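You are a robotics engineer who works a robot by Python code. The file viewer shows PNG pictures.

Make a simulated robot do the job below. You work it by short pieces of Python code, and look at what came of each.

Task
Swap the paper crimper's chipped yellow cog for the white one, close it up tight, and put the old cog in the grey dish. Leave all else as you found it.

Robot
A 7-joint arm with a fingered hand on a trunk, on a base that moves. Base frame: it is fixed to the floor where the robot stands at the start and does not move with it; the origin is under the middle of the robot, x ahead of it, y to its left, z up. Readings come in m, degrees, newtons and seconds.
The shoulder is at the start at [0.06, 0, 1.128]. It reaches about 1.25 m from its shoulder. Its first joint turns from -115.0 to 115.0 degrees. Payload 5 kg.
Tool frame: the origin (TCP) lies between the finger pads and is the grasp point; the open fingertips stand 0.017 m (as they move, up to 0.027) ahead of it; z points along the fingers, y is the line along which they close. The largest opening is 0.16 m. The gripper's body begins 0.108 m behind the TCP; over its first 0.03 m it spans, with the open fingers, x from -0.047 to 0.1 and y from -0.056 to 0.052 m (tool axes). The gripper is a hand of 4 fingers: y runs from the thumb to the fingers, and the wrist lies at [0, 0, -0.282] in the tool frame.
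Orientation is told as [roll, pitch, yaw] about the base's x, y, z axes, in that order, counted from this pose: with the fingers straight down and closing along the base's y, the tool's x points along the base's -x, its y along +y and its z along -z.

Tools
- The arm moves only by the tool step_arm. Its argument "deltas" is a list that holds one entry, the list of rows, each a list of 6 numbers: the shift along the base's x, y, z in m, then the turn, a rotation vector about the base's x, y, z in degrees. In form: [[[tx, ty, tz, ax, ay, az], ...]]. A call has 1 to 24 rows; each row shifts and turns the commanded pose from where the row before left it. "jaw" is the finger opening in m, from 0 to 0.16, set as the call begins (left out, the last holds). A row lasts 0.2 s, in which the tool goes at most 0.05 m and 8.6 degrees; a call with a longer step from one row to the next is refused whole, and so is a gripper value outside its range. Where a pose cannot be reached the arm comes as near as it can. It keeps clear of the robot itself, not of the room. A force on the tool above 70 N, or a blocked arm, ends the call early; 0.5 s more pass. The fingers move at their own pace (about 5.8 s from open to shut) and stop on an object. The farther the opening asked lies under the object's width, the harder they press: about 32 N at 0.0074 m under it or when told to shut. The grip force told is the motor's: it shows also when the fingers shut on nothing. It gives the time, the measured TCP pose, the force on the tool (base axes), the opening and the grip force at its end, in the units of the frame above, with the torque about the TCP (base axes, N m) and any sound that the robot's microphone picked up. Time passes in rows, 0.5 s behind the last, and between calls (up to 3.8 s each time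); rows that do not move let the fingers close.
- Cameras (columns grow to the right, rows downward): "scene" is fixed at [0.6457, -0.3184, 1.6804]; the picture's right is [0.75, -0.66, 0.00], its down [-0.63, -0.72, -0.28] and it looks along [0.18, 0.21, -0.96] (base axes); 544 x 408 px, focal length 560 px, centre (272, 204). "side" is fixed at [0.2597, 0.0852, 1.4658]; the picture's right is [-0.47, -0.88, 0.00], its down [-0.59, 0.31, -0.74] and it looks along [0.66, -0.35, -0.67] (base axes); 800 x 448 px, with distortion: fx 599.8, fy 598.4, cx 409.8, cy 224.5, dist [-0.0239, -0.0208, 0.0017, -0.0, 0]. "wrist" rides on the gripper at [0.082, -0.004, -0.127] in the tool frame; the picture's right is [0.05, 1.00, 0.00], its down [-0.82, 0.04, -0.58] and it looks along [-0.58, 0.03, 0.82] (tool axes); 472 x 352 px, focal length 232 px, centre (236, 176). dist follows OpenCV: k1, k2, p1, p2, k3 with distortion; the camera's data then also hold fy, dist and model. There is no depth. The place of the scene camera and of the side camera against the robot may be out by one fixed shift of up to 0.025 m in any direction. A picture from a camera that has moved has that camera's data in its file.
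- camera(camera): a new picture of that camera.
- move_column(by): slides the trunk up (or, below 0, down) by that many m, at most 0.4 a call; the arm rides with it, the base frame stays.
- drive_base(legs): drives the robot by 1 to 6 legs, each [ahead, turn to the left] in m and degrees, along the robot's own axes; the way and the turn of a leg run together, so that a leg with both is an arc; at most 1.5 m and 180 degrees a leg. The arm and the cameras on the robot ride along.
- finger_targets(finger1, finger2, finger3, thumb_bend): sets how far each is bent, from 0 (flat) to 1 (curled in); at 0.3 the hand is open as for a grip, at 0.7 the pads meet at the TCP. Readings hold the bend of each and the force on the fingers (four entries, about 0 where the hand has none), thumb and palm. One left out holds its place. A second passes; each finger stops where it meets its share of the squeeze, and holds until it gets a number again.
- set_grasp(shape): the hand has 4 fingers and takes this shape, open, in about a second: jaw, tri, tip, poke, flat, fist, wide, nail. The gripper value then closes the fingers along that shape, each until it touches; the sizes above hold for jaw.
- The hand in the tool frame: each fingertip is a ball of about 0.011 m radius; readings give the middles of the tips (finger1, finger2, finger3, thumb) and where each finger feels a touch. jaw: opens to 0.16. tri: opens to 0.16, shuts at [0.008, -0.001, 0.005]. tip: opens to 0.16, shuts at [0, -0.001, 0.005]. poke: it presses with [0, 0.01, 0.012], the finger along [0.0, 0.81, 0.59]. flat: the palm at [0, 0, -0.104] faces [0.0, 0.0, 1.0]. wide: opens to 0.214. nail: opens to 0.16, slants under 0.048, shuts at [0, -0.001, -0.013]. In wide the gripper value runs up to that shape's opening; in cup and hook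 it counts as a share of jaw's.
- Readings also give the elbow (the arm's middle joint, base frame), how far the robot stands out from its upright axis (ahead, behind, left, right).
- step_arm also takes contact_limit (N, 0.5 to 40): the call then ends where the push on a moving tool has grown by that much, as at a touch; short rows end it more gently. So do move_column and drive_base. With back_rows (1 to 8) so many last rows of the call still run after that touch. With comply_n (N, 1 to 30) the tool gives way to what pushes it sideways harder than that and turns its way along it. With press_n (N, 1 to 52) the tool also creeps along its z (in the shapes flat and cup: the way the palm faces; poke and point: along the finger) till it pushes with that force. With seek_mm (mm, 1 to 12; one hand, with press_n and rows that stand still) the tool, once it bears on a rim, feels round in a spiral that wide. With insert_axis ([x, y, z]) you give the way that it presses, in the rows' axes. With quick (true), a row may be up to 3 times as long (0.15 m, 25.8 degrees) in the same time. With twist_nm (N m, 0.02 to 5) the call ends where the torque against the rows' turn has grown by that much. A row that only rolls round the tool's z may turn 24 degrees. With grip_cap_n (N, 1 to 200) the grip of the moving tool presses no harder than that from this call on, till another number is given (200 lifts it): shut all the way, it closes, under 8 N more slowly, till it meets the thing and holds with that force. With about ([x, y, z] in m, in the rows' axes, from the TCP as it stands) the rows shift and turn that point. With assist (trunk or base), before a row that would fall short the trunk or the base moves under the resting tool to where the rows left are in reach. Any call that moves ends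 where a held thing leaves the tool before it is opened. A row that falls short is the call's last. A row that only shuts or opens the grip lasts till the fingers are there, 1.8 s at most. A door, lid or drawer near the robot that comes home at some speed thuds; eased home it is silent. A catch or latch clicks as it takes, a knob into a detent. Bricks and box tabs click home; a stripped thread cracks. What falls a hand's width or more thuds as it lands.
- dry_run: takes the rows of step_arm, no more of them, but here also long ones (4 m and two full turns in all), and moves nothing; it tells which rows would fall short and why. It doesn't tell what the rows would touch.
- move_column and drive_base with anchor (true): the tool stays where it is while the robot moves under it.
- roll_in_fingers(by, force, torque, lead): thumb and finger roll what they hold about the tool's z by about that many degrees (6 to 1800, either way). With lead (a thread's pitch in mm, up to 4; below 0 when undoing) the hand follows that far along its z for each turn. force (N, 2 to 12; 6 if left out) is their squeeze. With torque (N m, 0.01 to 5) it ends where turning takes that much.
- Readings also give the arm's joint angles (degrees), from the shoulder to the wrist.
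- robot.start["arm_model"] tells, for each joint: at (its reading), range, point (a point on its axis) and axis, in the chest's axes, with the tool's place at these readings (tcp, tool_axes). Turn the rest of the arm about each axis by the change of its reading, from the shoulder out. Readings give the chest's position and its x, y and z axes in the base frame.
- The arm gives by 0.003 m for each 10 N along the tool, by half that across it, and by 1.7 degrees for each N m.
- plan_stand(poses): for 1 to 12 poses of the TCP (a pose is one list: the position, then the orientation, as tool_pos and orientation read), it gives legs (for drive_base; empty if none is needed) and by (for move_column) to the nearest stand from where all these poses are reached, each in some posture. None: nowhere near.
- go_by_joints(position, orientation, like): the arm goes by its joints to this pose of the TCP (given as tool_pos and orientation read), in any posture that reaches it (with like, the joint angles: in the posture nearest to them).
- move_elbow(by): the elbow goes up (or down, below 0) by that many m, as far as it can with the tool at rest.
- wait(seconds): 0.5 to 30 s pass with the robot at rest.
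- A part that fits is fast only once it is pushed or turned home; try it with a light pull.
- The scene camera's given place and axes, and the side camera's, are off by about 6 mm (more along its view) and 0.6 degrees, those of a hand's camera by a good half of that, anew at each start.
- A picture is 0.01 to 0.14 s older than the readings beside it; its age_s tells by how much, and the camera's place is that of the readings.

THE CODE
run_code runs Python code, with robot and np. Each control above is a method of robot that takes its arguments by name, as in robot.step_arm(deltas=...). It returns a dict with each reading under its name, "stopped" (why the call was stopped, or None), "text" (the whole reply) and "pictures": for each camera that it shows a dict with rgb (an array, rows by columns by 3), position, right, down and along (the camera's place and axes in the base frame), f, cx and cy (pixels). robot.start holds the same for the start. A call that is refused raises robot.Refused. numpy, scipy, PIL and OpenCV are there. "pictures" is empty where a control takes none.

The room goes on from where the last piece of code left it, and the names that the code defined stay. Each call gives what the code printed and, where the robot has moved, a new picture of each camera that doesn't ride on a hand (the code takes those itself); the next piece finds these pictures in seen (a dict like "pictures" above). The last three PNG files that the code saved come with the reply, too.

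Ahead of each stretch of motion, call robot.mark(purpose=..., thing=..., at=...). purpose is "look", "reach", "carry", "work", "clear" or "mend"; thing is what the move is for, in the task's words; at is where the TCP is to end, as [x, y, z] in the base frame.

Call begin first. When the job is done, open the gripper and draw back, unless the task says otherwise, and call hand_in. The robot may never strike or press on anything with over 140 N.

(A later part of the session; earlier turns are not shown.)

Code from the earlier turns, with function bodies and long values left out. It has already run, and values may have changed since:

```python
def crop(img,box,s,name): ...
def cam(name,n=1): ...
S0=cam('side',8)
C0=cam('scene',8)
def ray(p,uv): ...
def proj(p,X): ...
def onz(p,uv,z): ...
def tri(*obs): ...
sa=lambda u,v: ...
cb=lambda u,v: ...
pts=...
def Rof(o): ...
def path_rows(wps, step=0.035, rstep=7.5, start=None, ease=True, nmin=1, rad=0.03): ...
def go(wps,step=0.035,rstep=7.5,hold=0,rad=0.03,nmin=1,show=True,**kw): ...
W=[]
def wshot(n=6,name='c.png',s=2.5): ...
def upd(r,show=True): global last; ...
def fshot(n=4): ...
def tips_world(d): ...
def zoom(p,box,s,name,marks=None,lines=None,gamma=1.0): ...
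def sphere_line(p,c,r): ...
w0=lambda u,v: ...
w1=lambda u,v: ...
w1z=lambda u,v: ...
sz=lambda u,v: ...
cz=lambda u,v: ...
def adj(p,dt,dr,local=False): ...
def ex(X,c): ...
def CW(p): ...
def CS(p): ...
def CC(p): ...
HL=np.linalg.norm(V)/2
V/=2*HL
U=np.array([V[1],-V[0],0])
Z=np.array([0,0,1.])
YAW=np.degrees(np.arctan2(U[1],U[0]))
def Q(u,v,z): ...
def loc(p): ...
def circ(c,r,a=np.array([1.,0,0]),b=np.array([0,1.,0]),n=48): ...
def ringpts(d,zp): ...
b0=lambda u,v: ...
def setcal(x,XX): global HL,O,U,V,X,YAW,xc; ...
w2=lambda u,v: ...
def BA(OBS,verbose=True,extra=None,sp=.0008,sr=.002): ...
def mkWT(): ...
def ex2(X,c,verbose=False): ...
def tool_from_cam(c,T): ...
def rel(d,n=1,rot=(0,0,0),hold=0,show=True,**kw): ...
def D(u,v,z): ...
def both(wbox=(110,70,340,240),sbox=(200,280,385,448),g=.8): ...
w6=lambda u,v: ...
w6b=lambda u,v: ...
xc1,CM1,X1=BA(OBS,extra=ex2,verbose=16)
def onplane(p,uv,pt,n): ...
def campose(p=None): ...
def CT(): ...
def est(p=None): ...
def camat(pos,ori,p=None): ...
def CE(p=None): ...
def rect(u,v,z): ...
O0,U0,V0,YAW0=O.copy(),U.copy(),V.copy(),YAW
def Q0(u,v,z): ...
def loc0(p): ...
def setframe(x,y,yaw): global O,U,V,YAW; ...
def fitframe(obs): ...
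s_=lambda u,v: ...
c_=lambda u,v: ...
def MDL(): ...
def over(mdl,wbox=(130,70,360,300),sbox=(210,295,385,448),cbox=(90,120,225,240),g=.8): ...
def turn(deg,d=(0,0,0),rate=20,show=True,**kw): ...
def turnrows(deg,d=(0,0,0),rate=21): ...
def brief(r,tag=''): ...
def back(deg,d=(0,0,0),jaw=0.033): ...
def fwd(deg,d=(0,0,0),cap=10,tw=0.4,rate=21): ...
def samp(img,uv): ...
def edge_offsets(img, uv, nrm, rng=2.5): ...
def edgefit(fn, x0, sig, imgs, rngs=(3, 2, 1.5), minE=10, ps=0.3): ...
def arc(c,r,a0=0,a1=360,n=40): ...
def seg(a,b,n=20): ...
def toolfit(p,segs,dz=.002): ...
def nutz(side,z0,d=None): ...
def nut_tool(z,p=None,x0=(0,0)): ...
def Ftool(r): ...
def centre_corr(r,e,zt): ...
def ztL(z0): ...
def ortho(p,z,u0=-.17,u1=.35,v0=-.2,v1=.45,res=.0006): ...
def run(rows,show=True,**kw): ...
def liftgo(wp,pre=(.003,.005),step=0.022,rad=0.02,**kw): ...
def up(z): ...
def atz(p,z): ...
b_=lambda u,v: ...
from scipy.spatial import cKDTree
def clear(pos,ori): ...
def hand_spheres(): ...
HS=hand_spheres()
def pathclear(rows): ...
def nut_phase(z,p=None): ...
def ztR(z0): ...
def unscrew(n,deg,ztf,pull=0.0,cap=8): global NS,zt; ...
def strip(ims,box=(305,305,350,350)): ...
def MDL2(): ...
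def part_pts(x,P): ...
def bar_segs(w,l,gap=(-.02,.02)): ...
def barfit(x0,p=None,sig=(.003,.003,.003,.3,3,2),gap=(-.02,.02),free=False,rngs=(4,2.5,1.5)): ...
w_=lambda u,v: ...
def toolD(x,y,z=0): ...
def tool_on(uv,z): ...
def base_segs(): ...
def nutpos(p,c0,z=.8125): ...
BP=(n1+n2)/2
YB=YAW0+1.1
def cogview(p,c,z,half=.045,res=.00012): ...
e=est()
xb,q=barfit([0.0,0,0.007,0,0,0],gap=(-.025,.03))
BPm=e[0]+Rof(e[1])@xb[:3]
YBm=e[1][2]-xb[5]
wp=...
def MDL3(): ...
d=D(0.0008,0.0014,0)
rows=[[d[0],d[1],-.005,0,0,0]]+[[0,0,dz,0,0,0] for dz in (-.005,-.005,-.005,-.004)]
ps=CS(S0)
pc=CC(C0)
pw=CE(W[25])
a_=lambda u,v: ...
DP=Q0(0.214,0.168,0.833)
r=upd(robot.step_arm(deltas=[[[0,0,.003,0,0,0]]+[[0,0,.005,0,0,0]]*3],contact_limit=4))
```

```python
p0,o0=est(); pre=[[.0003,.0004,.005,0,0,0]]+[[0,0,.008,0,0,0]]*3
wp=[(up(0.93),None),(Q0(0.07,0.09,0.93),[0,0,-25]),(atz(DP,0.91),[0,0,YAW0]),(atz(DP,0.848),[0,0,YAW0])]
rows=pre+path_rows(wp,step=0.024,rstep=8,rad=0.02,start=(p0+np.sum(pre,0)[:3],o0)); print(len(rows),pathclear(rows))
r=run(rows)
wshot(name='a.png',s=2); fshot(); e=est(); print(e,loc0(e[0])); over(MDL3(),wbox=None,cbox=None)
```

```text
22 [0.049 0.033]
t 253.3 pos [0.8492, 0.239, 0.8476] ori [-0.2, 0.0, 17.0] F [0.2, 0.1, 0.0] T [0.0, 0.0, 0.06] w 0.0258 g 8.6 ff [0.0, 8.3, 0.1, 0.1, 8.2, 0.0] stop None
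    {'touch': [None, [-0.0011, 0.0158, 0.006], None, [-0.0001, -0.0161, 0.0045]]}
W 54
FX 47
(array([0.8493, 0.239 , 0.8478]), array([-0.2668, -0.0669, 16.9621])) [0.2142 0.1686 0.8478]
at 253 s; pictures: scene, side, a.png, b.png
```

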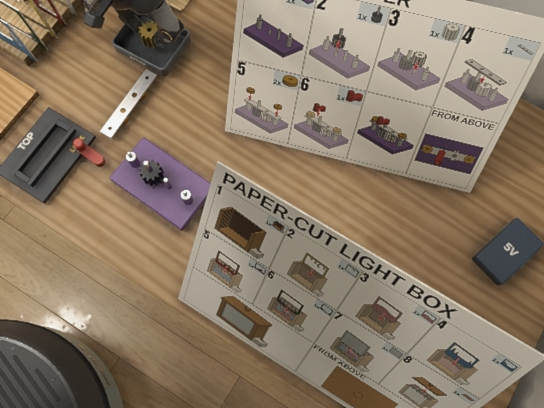

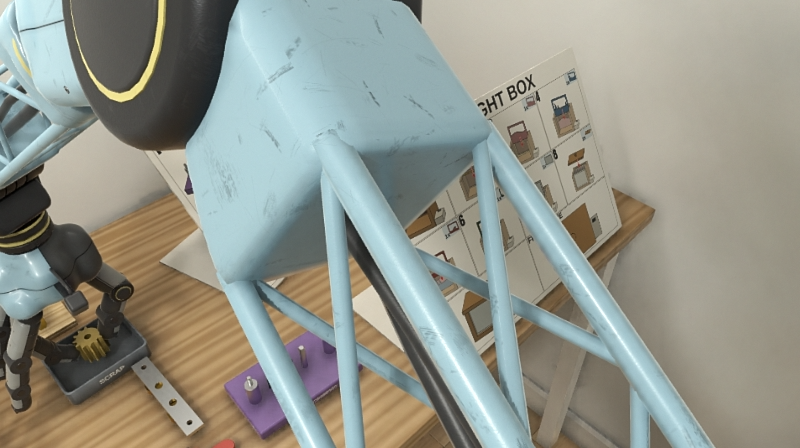

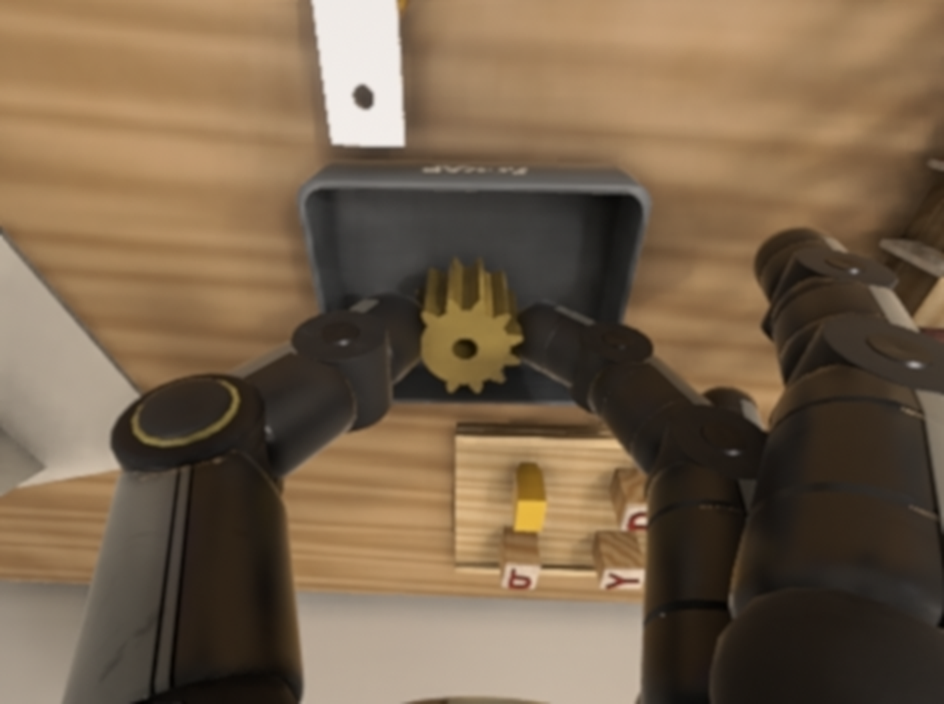

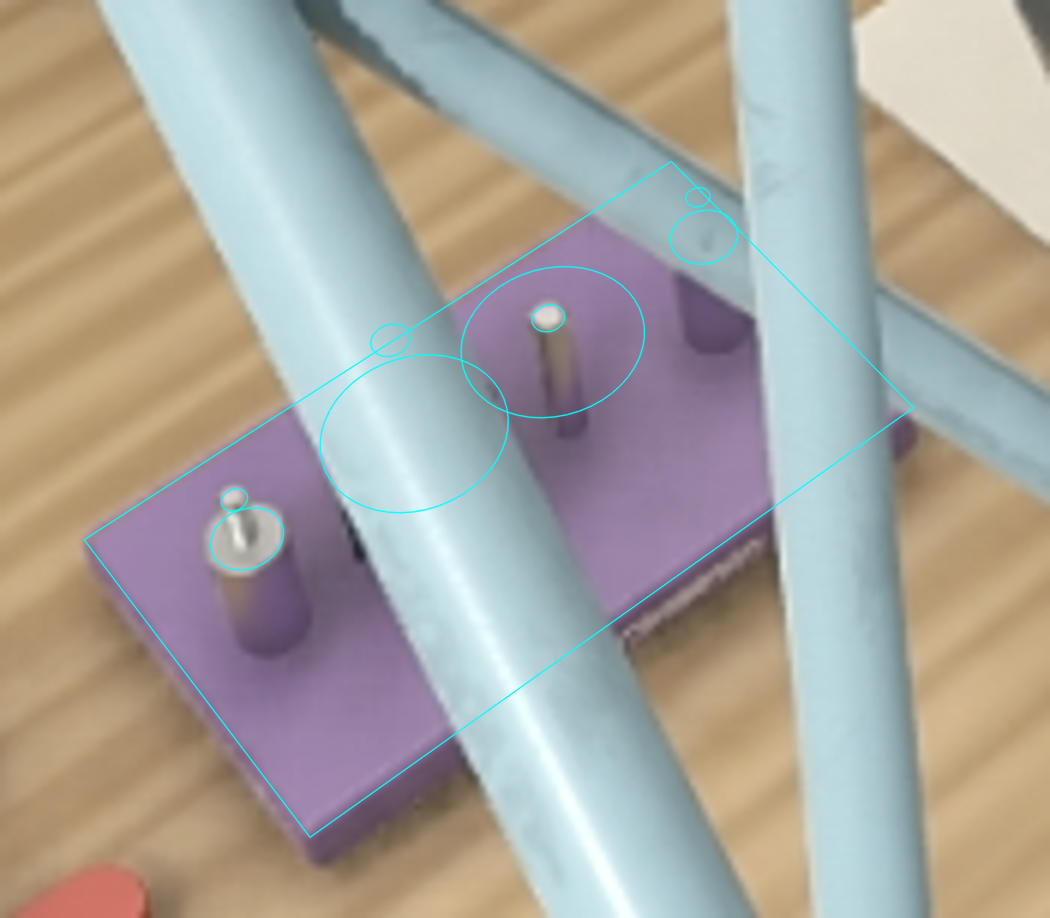

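```python
rows=[[0,0,dz,0,0,0] for dz in (-.005,-.004,-.003,-.002,-.002,-.0015)]
r=upd(robot.step_arm(deltas=[rows],contact_limit=2.0))
robot.mark(purpose='clear',thing='chipped yellow cog in the grey dish',at=atz(DP,0.9).tolist())
r=upd(robot.step_arm(deltas=[[[0]*6,[0,0,.004,0,0,0]]],jaw=0.046))
wshot(name='a.png',s=2)
c=CM1[0]; z_=lambda u,v:(370-u/7,300-v/7)
print('white',loc0(onz(c,z_(255,345),.831)))
for bot,top,top2 in [((412,868),(312,632),(205,590)),((560,690),(490,447),(190,345)),((642,595),(595,335),(222,218))]:
    b=onz(c,z_(*bot),.806); print(loc0(b),loc0(onplane(c,z_(*top),b,V0)),loc0(onplane(c,z_(*top),b,U0)),loc0(onplane(c,z_(*top2),b,U0)))
```

```text
t 254.7 pos [0.8499, 0.2383, 0.8308] ori [-0.2, 0.1, 17.0] F [-0.4, -0.3, -0.4] T [0.01, 0.03, 0.01] w 0.0258 g 9.0 ff [0.0, 8.3, 0.1, 0.0, 8.3, 0.0] stop None
    {'touch': [None, [-0.0007, 0.0156, 0.0061], None, [-0.0001, -0.0156, 0.0038]]}
t 256.6 pos [0.8492, 0.2394, 0.8357] ori [-0.2, 0.0, 17.0] F [-0.6, 0.5, 0.1] T [-0.03, -0.01, -0.02] w 0.0444 g 0.1 ff [0.0, 0.0, 0.0, 0.0, 0.0, 0.1] stop None
W 55
white [0.2508 0.5207 0.831 ]
[0.0754 0.3222 0.806 ] [0.0769 0.3222 0.9183] [0.0754 0.3201 0.9207] [0.0754 0.3578 0.9204]
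[0.164  0.3215 0.806 ] [0.1626 0.3215 0.9191] [0.164  0.3229 0.9175] [0.164  0.4407 0.916 ]
[0.2182 0.32   0.806 ] [0.2204 0.32   0.9217] [0.2182 0.3182 0.9238] [0.2182 0.4701 0.922 ]
at 257 s; pictures: scene, side, a.png
```

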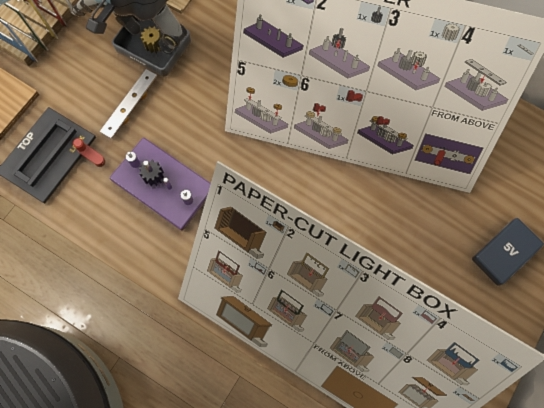

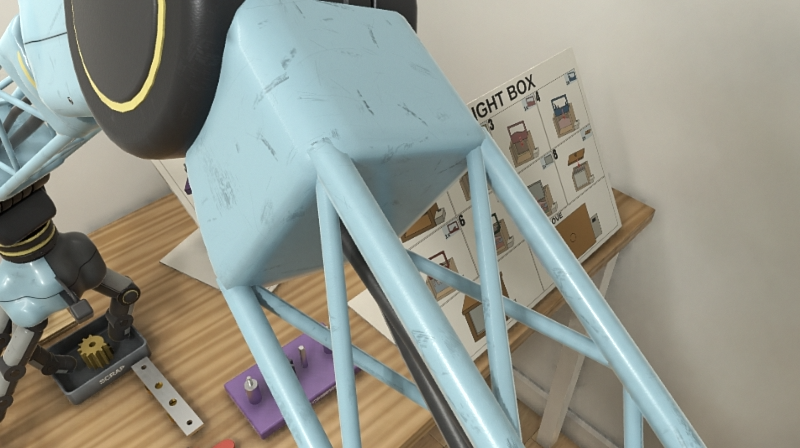

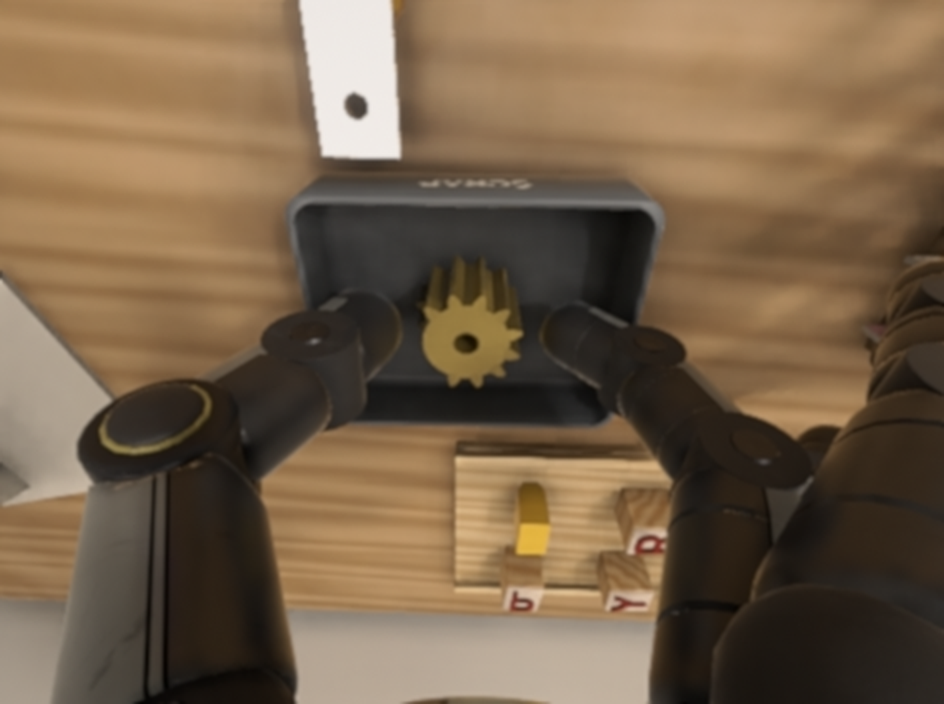

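```python
wp=[(up(1.0),[0,0,YAW0]),(Q0(0.25,0.36,1.04),[0,0,YAW0])]
rows=path_rows(wp,step=0.03,rad=0.04,start=est()); print(robot.dry_run(deltas=[rows])['text'])
robot.mark(purpose='reach',thing='white cog',at=Q0(0.25,0.52,0.83).tolist())
r=run(rows,jaw=0.05); print(r['joint angles'],r['elbow'])
wshot(name='a.png',s=3); fshot(); print(est())
```

```text
every row is in reach
fingertips at the last pose, as now bent (base frame): [[0.761, 0.542, 1.053], [0.817, 0.465, 1.032], [0.818, 0.56, 1.053], [0.837, 0.399, 1.035]]
t 260.0 pos [0.8286, 0.4316, 1.0397] ori [0.1, 0.2, 17.4] F [0.1, -0.2, -0.4] T [0.03, 0.01, 0.03] w 0.0492 g 0.0 ff [0.0, 0.0, 0.1, 0.0, 0.0, 0.0] stop None
[-17.6, 55.3, 28.3, 51.5, -23.4, 77.9, -67.6] [0.4646, 0.1502, 1.3775]
W 56
FX 48
(array([0.8286, 0.4311, 1.0391]), array([ 0.1016,  0.1483, 17.4475]))
at 260 s; pictures: scene, side, a.png
```

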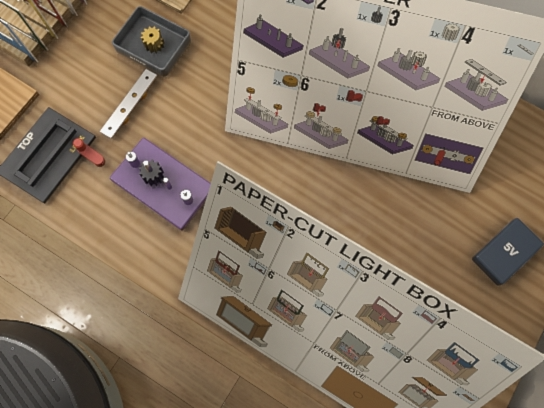

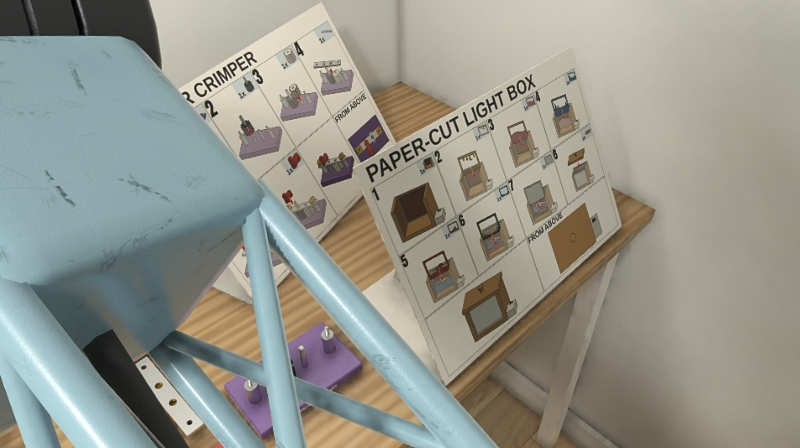

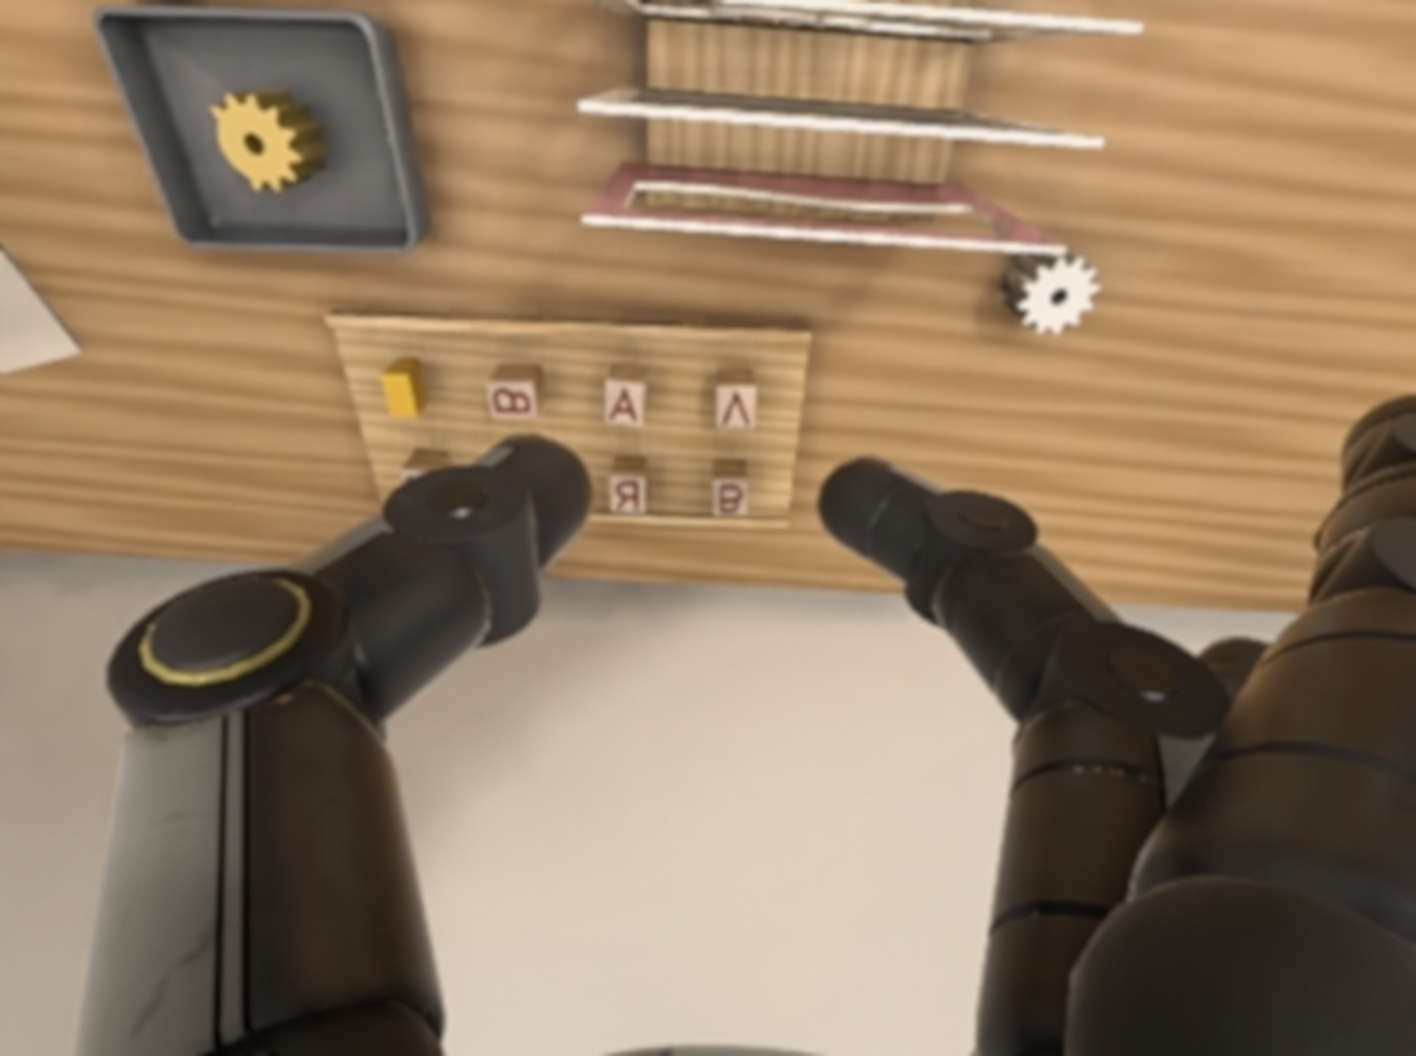

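```python
c=CE()
WC=onz(c,(1059/3,296/3),.8315); print(WC,loc0(WC))
print('rack corner',loc0(onz(c,(1066/3,250/3),.92)),loc0(onz(c,(583/3,220/3),.92)),'wall',loc0(onz(c,(1100/3,604/3),.801)),'tray',loc0(onz(c,(810/3,330/3),.806)))
def cogphase(p,cen,rs=(.0155,.0162,.017),a=np.array([1.,0,0]),b=np.array([0,1.,0]),th=None):
    th=np.radians(np.arange(0,360,2.) if th is None else th); g=p['rgb'].astype(float); s=0
    for r in rs:
        val=samp(g,proj(p,cen+r*(np.cos(th)[:,None]*a+np.sin(th)[:,None]*b))).mean(1); s+=((val-val.mean())*np.exp(12j*th)).mean()
    return round(float(np.degrees(np.angle(s))/12%30),1),round(float(abs(s)/len(rs)),1)
ph=cogphase(c,WC); print('tooth direction (base frame)',ph)
# tool y must point at a gap: yaw+90 = phase+15 (mod 30)
ys=[ph[0]+15-90+30*k for k in range(-2,4)]; print(ys)
RACK=np.array([Q0(u,v,z) for u in (.075,.105,.135,.164,.192,.222) for v in np.linspace(.32,.474,40) for z in np.linspace(.81,.922,30)]); K3=cKDTree(RACK)
for y in ys:
    Pw=atz(WC,.829)+HS[:,:3]@Rof([0,0,y]).T; print(y,(K3.query(Pw)[0]-HS[:,3]).min(), robot.dry_run(deltas=[path_rows([(atz(WC,1.0),[0,0,y]),(atz(WC,.829),[0,0,y])],step=.05,rstep=20,ease=False)])['text'][:200])
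zoom(W[-1],(310,60,400,130),10,'a.png',lines=[proj(c,circ(WC,.0183)),proj(c,circ(atz(WC,.801),.0183))]+[proj(c,[WC,WC+.02*np.array([np.cos(t),np.sin(t),0])]) for t in np.radians(ph[0]+np.arange(0,360,90))]);
```

```text
[0.7865 0.5905 0.8315] [0.2579 0.523  0.8315]
rack corner [0.2189 0.4749 0.92  ] [0.2191 0.3152 0.92  ] wall [0.4697 0.6391 0.801 ] tray [0.2898 0.4128 0.806 ]
tooth direction (base frame) (4.2, 18.5)
[-130.8, -100.8, -70.8, -40.8, -10.799999999999997, 19.200000000000003]
-130.8 0.017959102758575807 every row is in reach
fingertips at the last pose, as now bent (base frame): [[0.899, 0.532, 0.843], [0.811, 0.568, 0.823], [0.859, 0.487, 0.842], [0.757, 0.615, 0.825]]
-100.8 0.020447188763722902 every row is in reach
fingertips at the last pose, as now bent (base frame): [[0.913, 0.597, 0.843], [0.819, 0.584, 0.822], [0.901, 0.538, 0.842], [0.748, 0.598, 0.824]]
-70.8 0.02271032517325221 every row is in reach
fingertips at the last pose, as now bent (base frame): [[0.893, 0.66, 0.843], [0.818, 0.603, 0.822], [0.912, 0.603, 0.842], [0.75, 0.579, 0.825]]
-40.8 -0.0010761801553634334 every row is in reach
fingertips at the last pose, as now bent (base frame): [[0.844, 0.705, 0.843], [0.808, 0.618, 0.822], [0.888, 0.665, 0.842], [0.76, 0.563, 0.825]]
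-10.799999999999997 -0.01575800753158656 every row is in reach
fingertips at the last pose, as now bent (base frame): [[0.779, 0.72, 0.843], [0.791, 0.625, 0.822], [0.837, 0.707, 0.842], [0.778, 0.555, 0.825]]
19.200000000000003 0.014258881631832223 every row is in reach
fingertips at the last pose, as now bent (base frame): [[0.715, 0.699, 0.843], [0.773, 0.624, 0.822], [0.772, 0.718, 0.842], [0.797, 0.556, 0.825]]
at 260 s; pictures: scene, side, a.png
```

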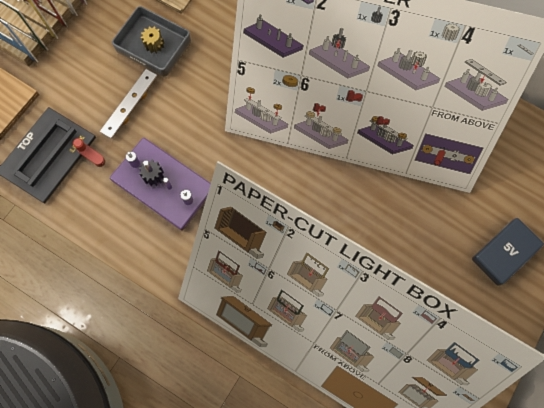

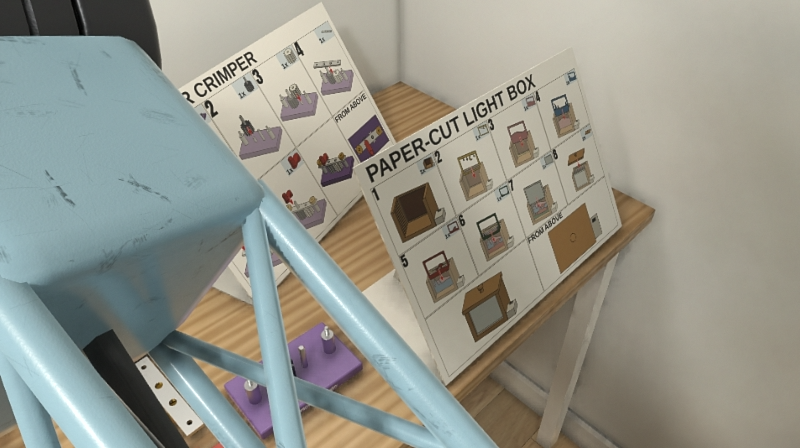

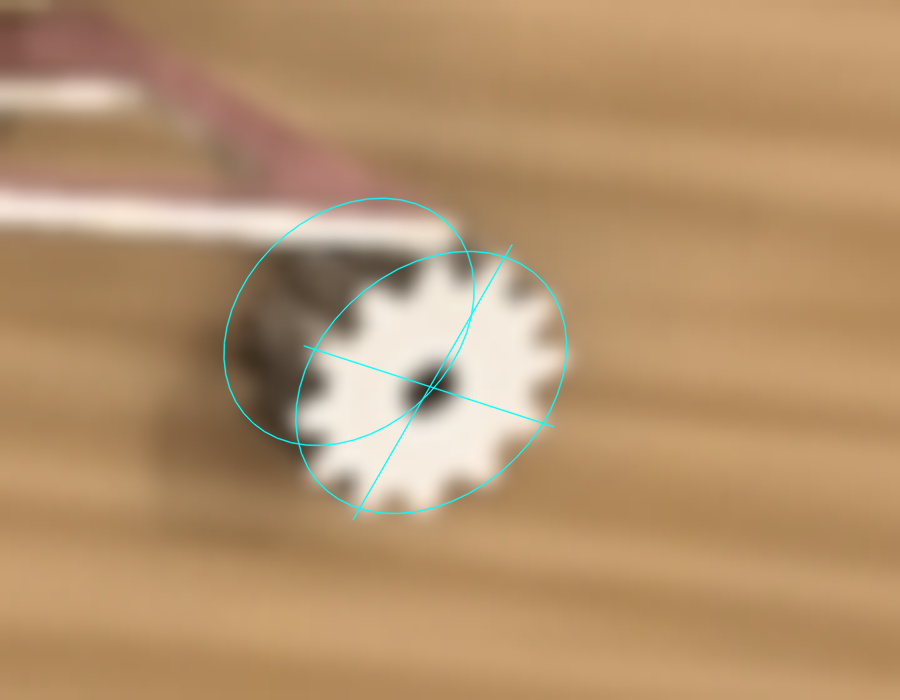

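```python
YC=-70.8
robot.mark(purpose='reach',thing='white cog',at=atz(WC,.829).tolist())
wp=[(atz(WC,1.0),[0,0,YC+8]),(atz(WC,0.95),[0,0,YC]),(atz(WC,0.857),[0,0,YC])]
rows=path_rows(wp,step=0.025,rstep=8,rad=0.03,start=est()); print(len(rows))
r=run(rows,jaw=0.048); print(r['joint angles'])
wshot(name='b.png',s=2); c=CE(); print(est())
zoom(W[-1],(170,90,310,210),7,'a.png',lines=[proj(c,circ(WC,.0183)),proj(c,circ(WC,.004)),proj(c,circ(atz(WC,.801),.0183))]);
```

```text
18
t 263.9 pos [0.7864, 0.5931, 0.8597] ori [-0.3, 0.0, -70.7] F [-0.6, 0.1, 0.5] T [0.0, -0.05, 0.01] w 0.0484 g 0.0 ff [0.0, 0.1, 0.0, 0.0, 0.0, 0.1] stop None
[-35.8, 71.8, 11.4, 37.0, -11.4, 72.0, 23.6]
W 57
(array([0.7868, 0.5921, 0.8581]), array([ -0.266 ,  -0.1081, -70.6844]))
at 264 s; pictures: scene, side, b.png, a.png
```

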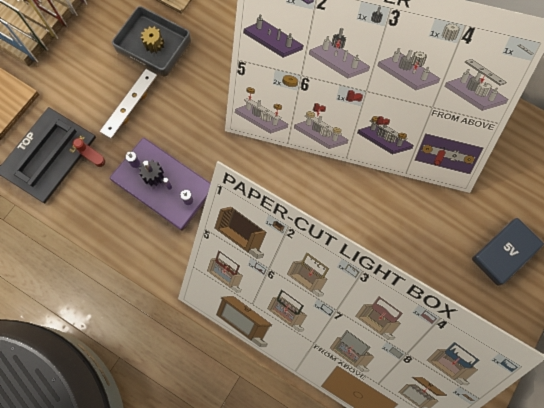

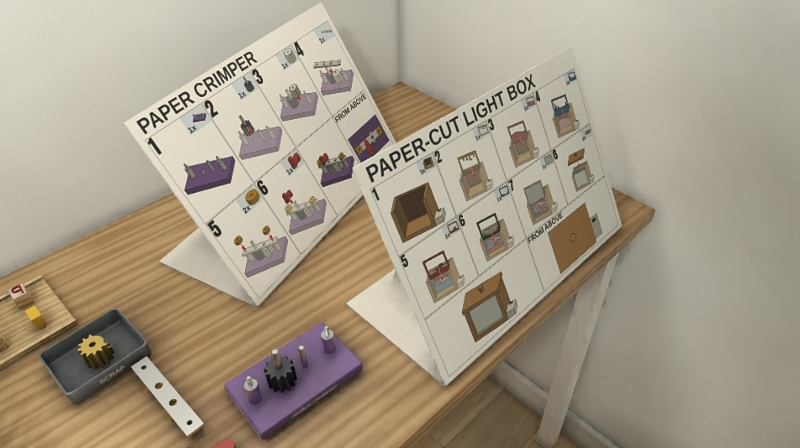

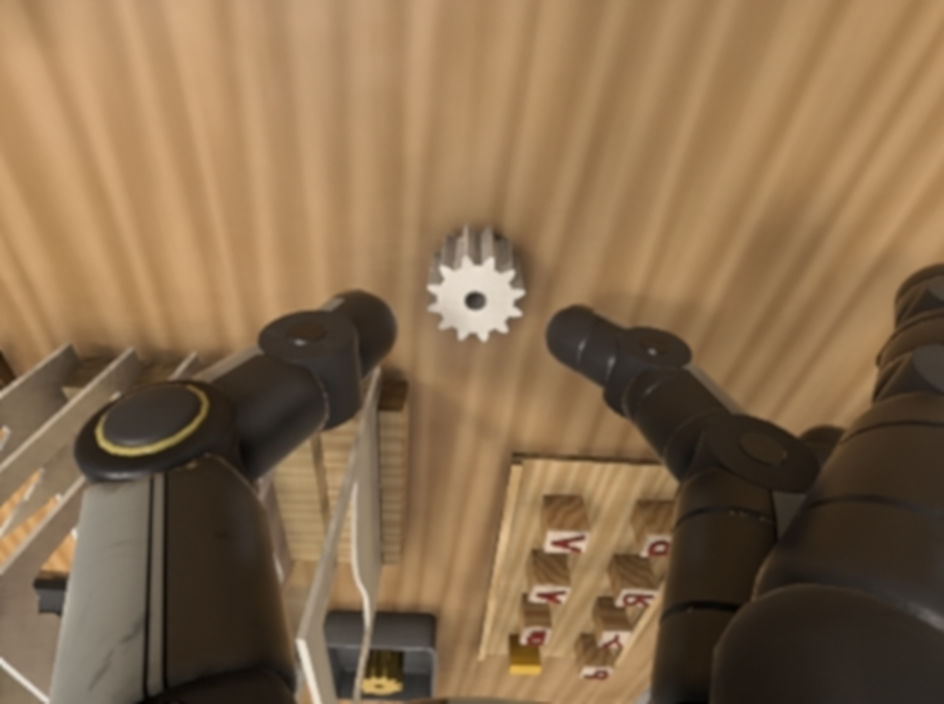

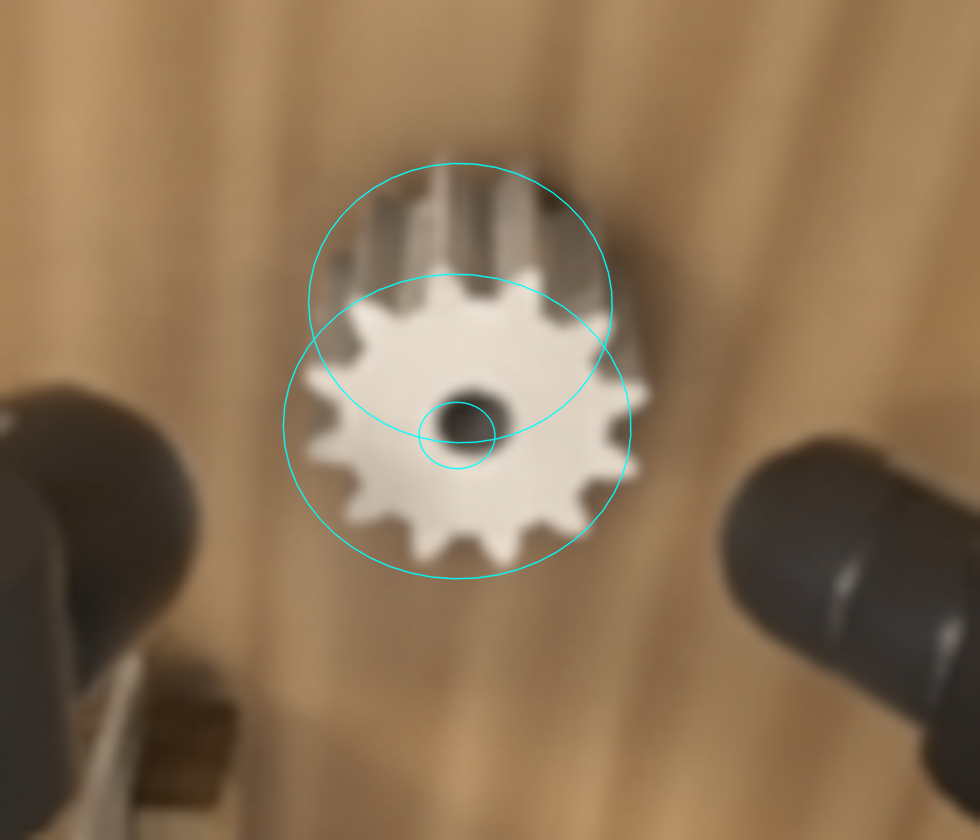

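```python
FO=fshot(10)
def cog_outline(rr=.0142,rt=.0184,wr=.0021,wt=.0008,teeth=range(12)):
    S=[]
    for k in teeth:
        a=np.radians(15+30*k); e=np.array([np.cos(a),np.sin(a),0]); t=np.array([-e[1],e[0],0])
        for s in (-1,1):
            A=rr*e+s*wr*t; B=rt*e+s*wt*t; S.append(seg(A+(B-A)*.3,A+(B-A)*.7,3))
    return S
def cogfit(x0,p=None,sig=(.003,.003,.003,.3,.3,5),teeth=range(12),rngs=(2.5,1.5,1.2)):
    p=p or W[-1]; T=CT()
    f=lambda x:[('w',proj(T,part_pts(x,s))) for s in cog_outline(wr=.0021+x[7],wt=.0008+x[7],teeth=teeth)+[circ([0,0,0],x[6],n=24)]+[(lambda a:x[8]*np.c_[np.cos(a),np.sin(a),0*a])(np.radians(30*k+np.array([-2,0,2.]))) for k in teeth]]
    return edgefit(f,np.r_[x0[:6],.0039,0,CRR],np.r_[sig,.0003,.0004,SRR],{'w':p['rgb']},rngs=rngs)
CRR,SRR=.0143,.0005
e=est(); z=e[0][2]-.8303; c0=tool_on((170+474/7,90+423/7),z)
xg,q=cogfit(np.r_[c0,0,0,0],sig=(.003,.003,.0007,.2,.2,5)); print(xg,q)
d=toolD(xg[0],xg[1]+.0003); dz=0.8275-e[0][2]
rows=[[d[0],d[1],dz/6,0.25,0.1,-xg[5]]]+[[0,0,dz/6,0,0,0]]*5
r=upd(robot.step_arm(deltas=[rows],contact_limit=3.0))
wshot(name=None); e=est(); xg,q=cogfit(np.r_[0,0,e[0][2]-.8303,0,0,0],sig=(.003,.003,.0007,.2,.2,5),rngs=(3,2.5,1.5,1.2)); print(e,xg,q)
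T=CT(); zoom(W[-1],(170,100,310,220),7,'a.png',lines=[proj(T,part_pts(xg,s)) for s in cog_outline()+[circ([0,0,0],xg[6]),circ([0,0,-.029],.0184)]]);
```

```text
FX 49
[-0.0005  0.0011  0.0278 -0.0119  0.0133  0.379   0.0038  0.0002  0.0142] (132, 0.08)
t 265.6 pos [0.7856, 0.5893, 0.825] ori [-0.2, -0.1, -71.1] F [0.0, 0.6, -1.3] T [-0.03, -0.02, -0.01] w 0.0484 g 0.1 ff [0.0, 0.0, 0.0, 0.1, 0.0, 0.0] stop None
W 58
(array([0.786 , 0.589 , 0.8251]), array([ -0.1695,  -0.1071, -71.1156])) [ 0.0018  0.0007 -0.0052 -0.0235  0.0494 -0.1545  0.0039  0.0002  0.0142] (132, 0.09)
at 266 s; pictures: scene, side, a.png
```

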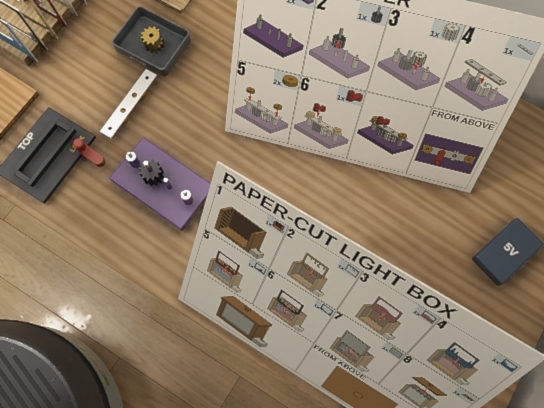

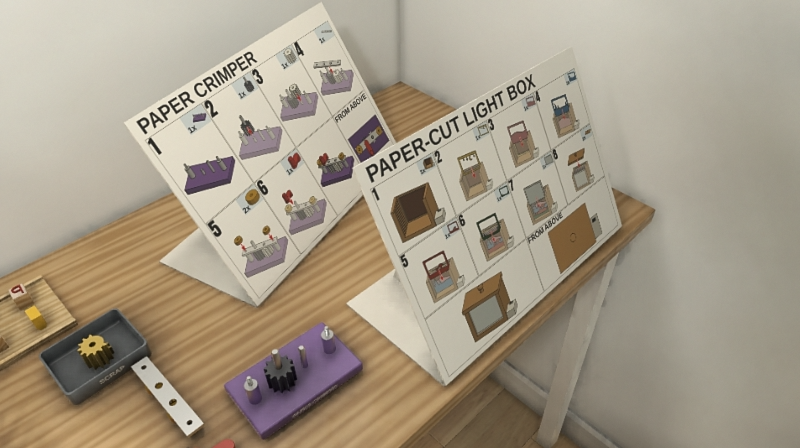

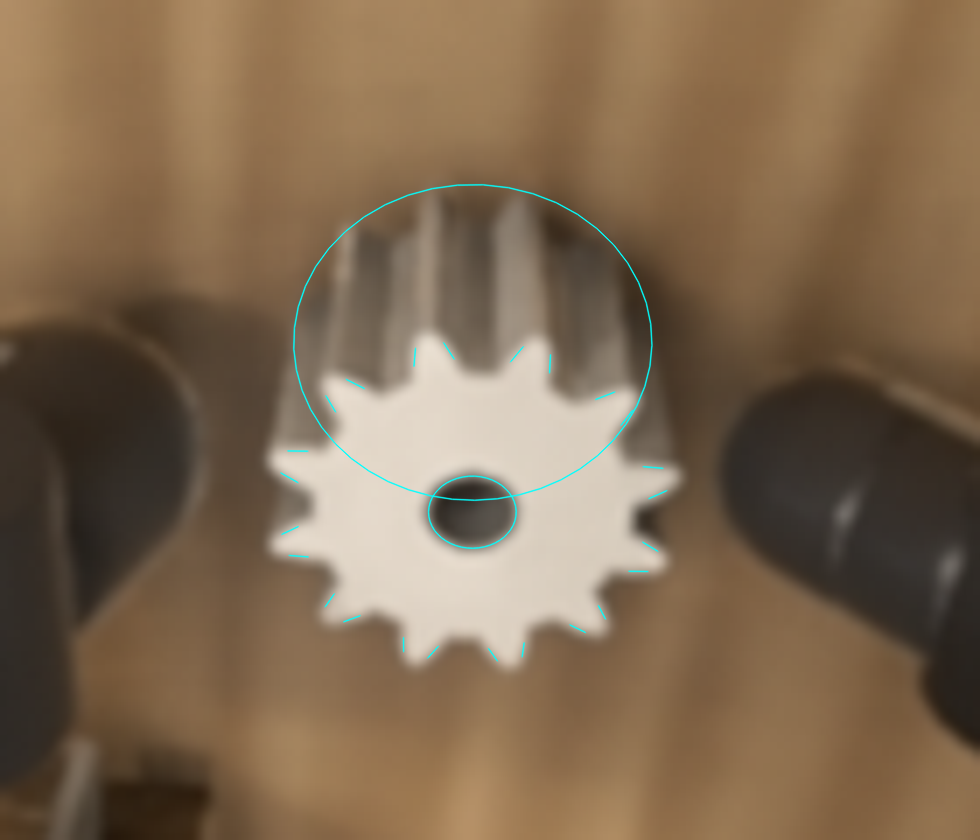

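```python
CRR,SRR=.0142,1e-5
d=toolD(0.0015,0.0008)
r=upd(robot.step_arm(deltas=[[[d[0],d[1],.001,0.15,0.1,0],[0]*6,[0]*6,[0]*6,[0]*6]],jaw=0.0,grip_cap_n=10))
wshot(name=None); e=est(); xg,q=cogfit(np.r_[0,0,e[0][2]-.8303,0,0,0],sig=(.003,.003,.002,2,2,5),rngs=(3,2.5,1.5,1.2)); print(e,xg,q)
def cogshow(xg,name='a.png',extra=[],box=(170,100,310,220),s=7):
    T=CT(); zoom(W[-1],box,s,name,lines=[proj(T,part_pts(xg,s)) for s in cog_outline()+[circ([0,0,0],xg[6]),circ([0,0,-.029],.0184)]]+extra,gamma=.85)
cogshow(xg)
```

```text
t 267.0 pos [0.7864, 0.5917, 0.8269] ori [0.1, 0.6, -71.1] F [0.4, -0.5, 0.0] T [-0.01, 0.04, 0.03] w 0.0302 g 10.0 ff [0.0, 7.4, 0.0, 0.0, 7.5, 0.1] stop None
    {'mean force': [0.22, -0.07, -0.05], 'touch': [None, [-0.0006, 0.0189, 0.0056], None, [0.0002, -0.0165, 0.0035]]}
W 59
(array([0.7871, 0.5911, 0.8268]), array([  0.0765,   0.5458, -71.1059])) [ 0.0007  0.0008 -0.0049  0.1644  0.2833 -0.1876  0.0039  0.0002  0.0142] (132, 0.1)
at 267 s; pictures: scene, side, a.png
```

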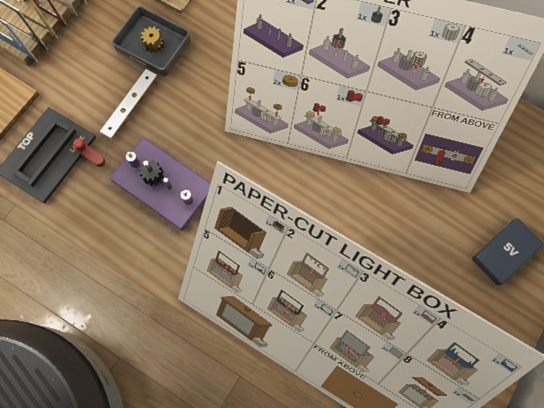

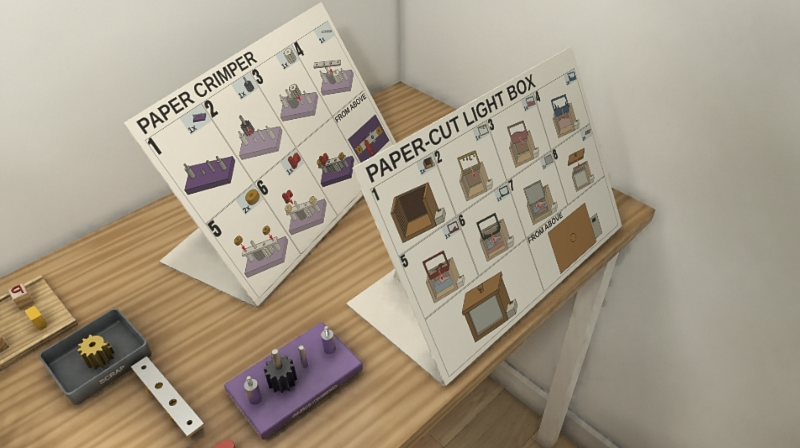

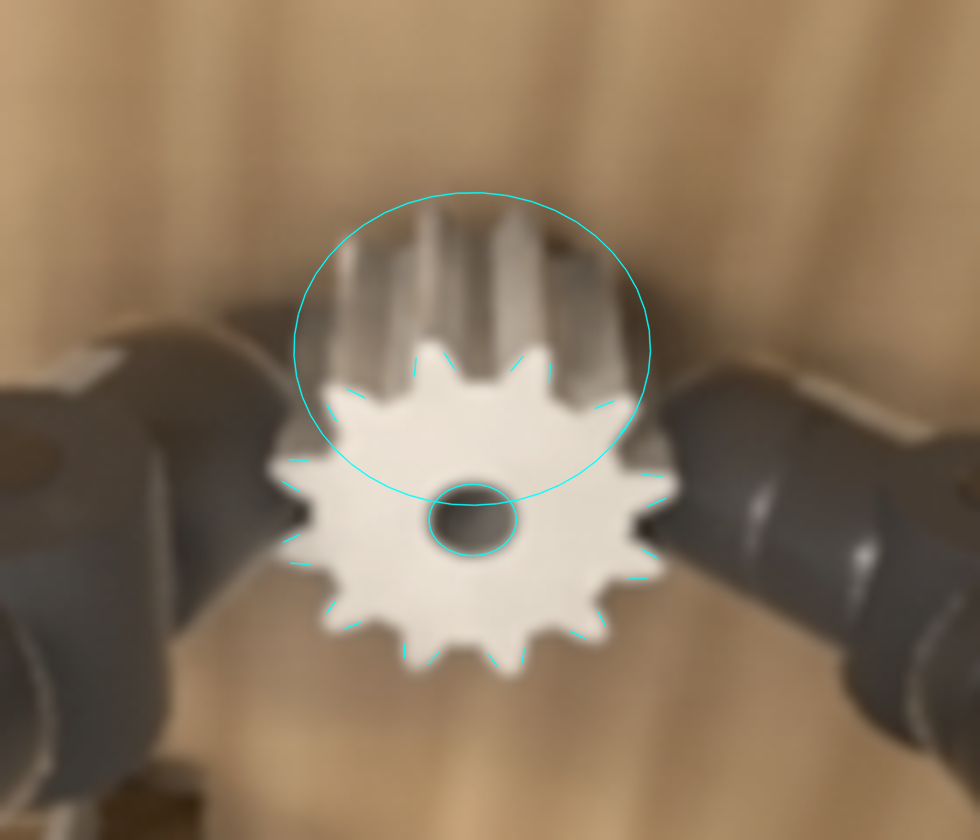

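```python
print('black phase',cogphase(CS(FO['side']),Q(0.0005,.0167,.846),a=U,b=V,th=np.arange(120,270,2.)),cogphase(CE(W[53]),Q(0.0008,.0167,.846),a=U,b=V,th=np.arange(0,180,2.)))
robot.mark(purpose='carry',thing='white cog onto its pin in the paper crimper',at=Q(0,-.0167,.842).tolist())
Y3=YAW-90
wp=[(up(0.985),None),(Q0(0.10,0.29,0.985),[0,0,Y3]),(Q0(0.02,0.1,0.965),None),(Q(0,-.0167,0.95),[0,0,Y3]),(Q(0,-.0167,0.922),[0,0,Y3])]
p0,o0=est(); rows=[[0,0,.004,0,0,0]]+path_rows(wp,step=0.04,rad=0.03,start=(p0+Z*.004,o0)); print(len(rows),pathclear(rows),robot.dry_run(deltas=[rows[:24]])['text'][:30])
r=run(rows); print(r['joint angles'])
wshot(8,name=None); fshot(); e=est(); xg,q=cogfit(xg,sig=(.003,.003,.002,2,3,5)); print(e,loc(e[0]),xg,q)
over(MDL3(),wbox=None,cbox=None); c=CE(); cogshow(xg,extra=[proj(c,m) for m in MDL3()],box=(150,0,330,210),s=5)
```

```text
black phase (27.8, 9.7) (25.4, 5.8)
23 [0.049 0.064] every row is in reach
fingerti
t 272.1 pos [0.7039, 0.0049, 0.9204] ori [-0.5, -0.2, -76.2] F [-0.7, 1.3, 0.0] T [-0.02, -0.01, -0.03] w 0.0294 g 9.7 ff [0.0, 9.5, 0.0, 0.0, 9.5, 0.1] stop None
    {'touch': [None, [-0.0002, 0.0193, 0.0067], None, [-0.0005, -0.0159, 0.0038]]}
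[7.5, 33.7, 10.6, 105.7, -9.4, 41.9, -5.3]
W 60
FX 50
(array([0.7037, 0.0046, 0.9202]), array([ -0.4305,  -0.2705, -76.2277])) [ 0.0001 -0.0154  0.9202] [ 0.0007  0.0009 -0.0048  0.4974  1.1368 -0.2744  0.0039  0.0002  0.0142] (132, 0.11)
at 272 s; pictures: scene, side, b.png, a.png
```

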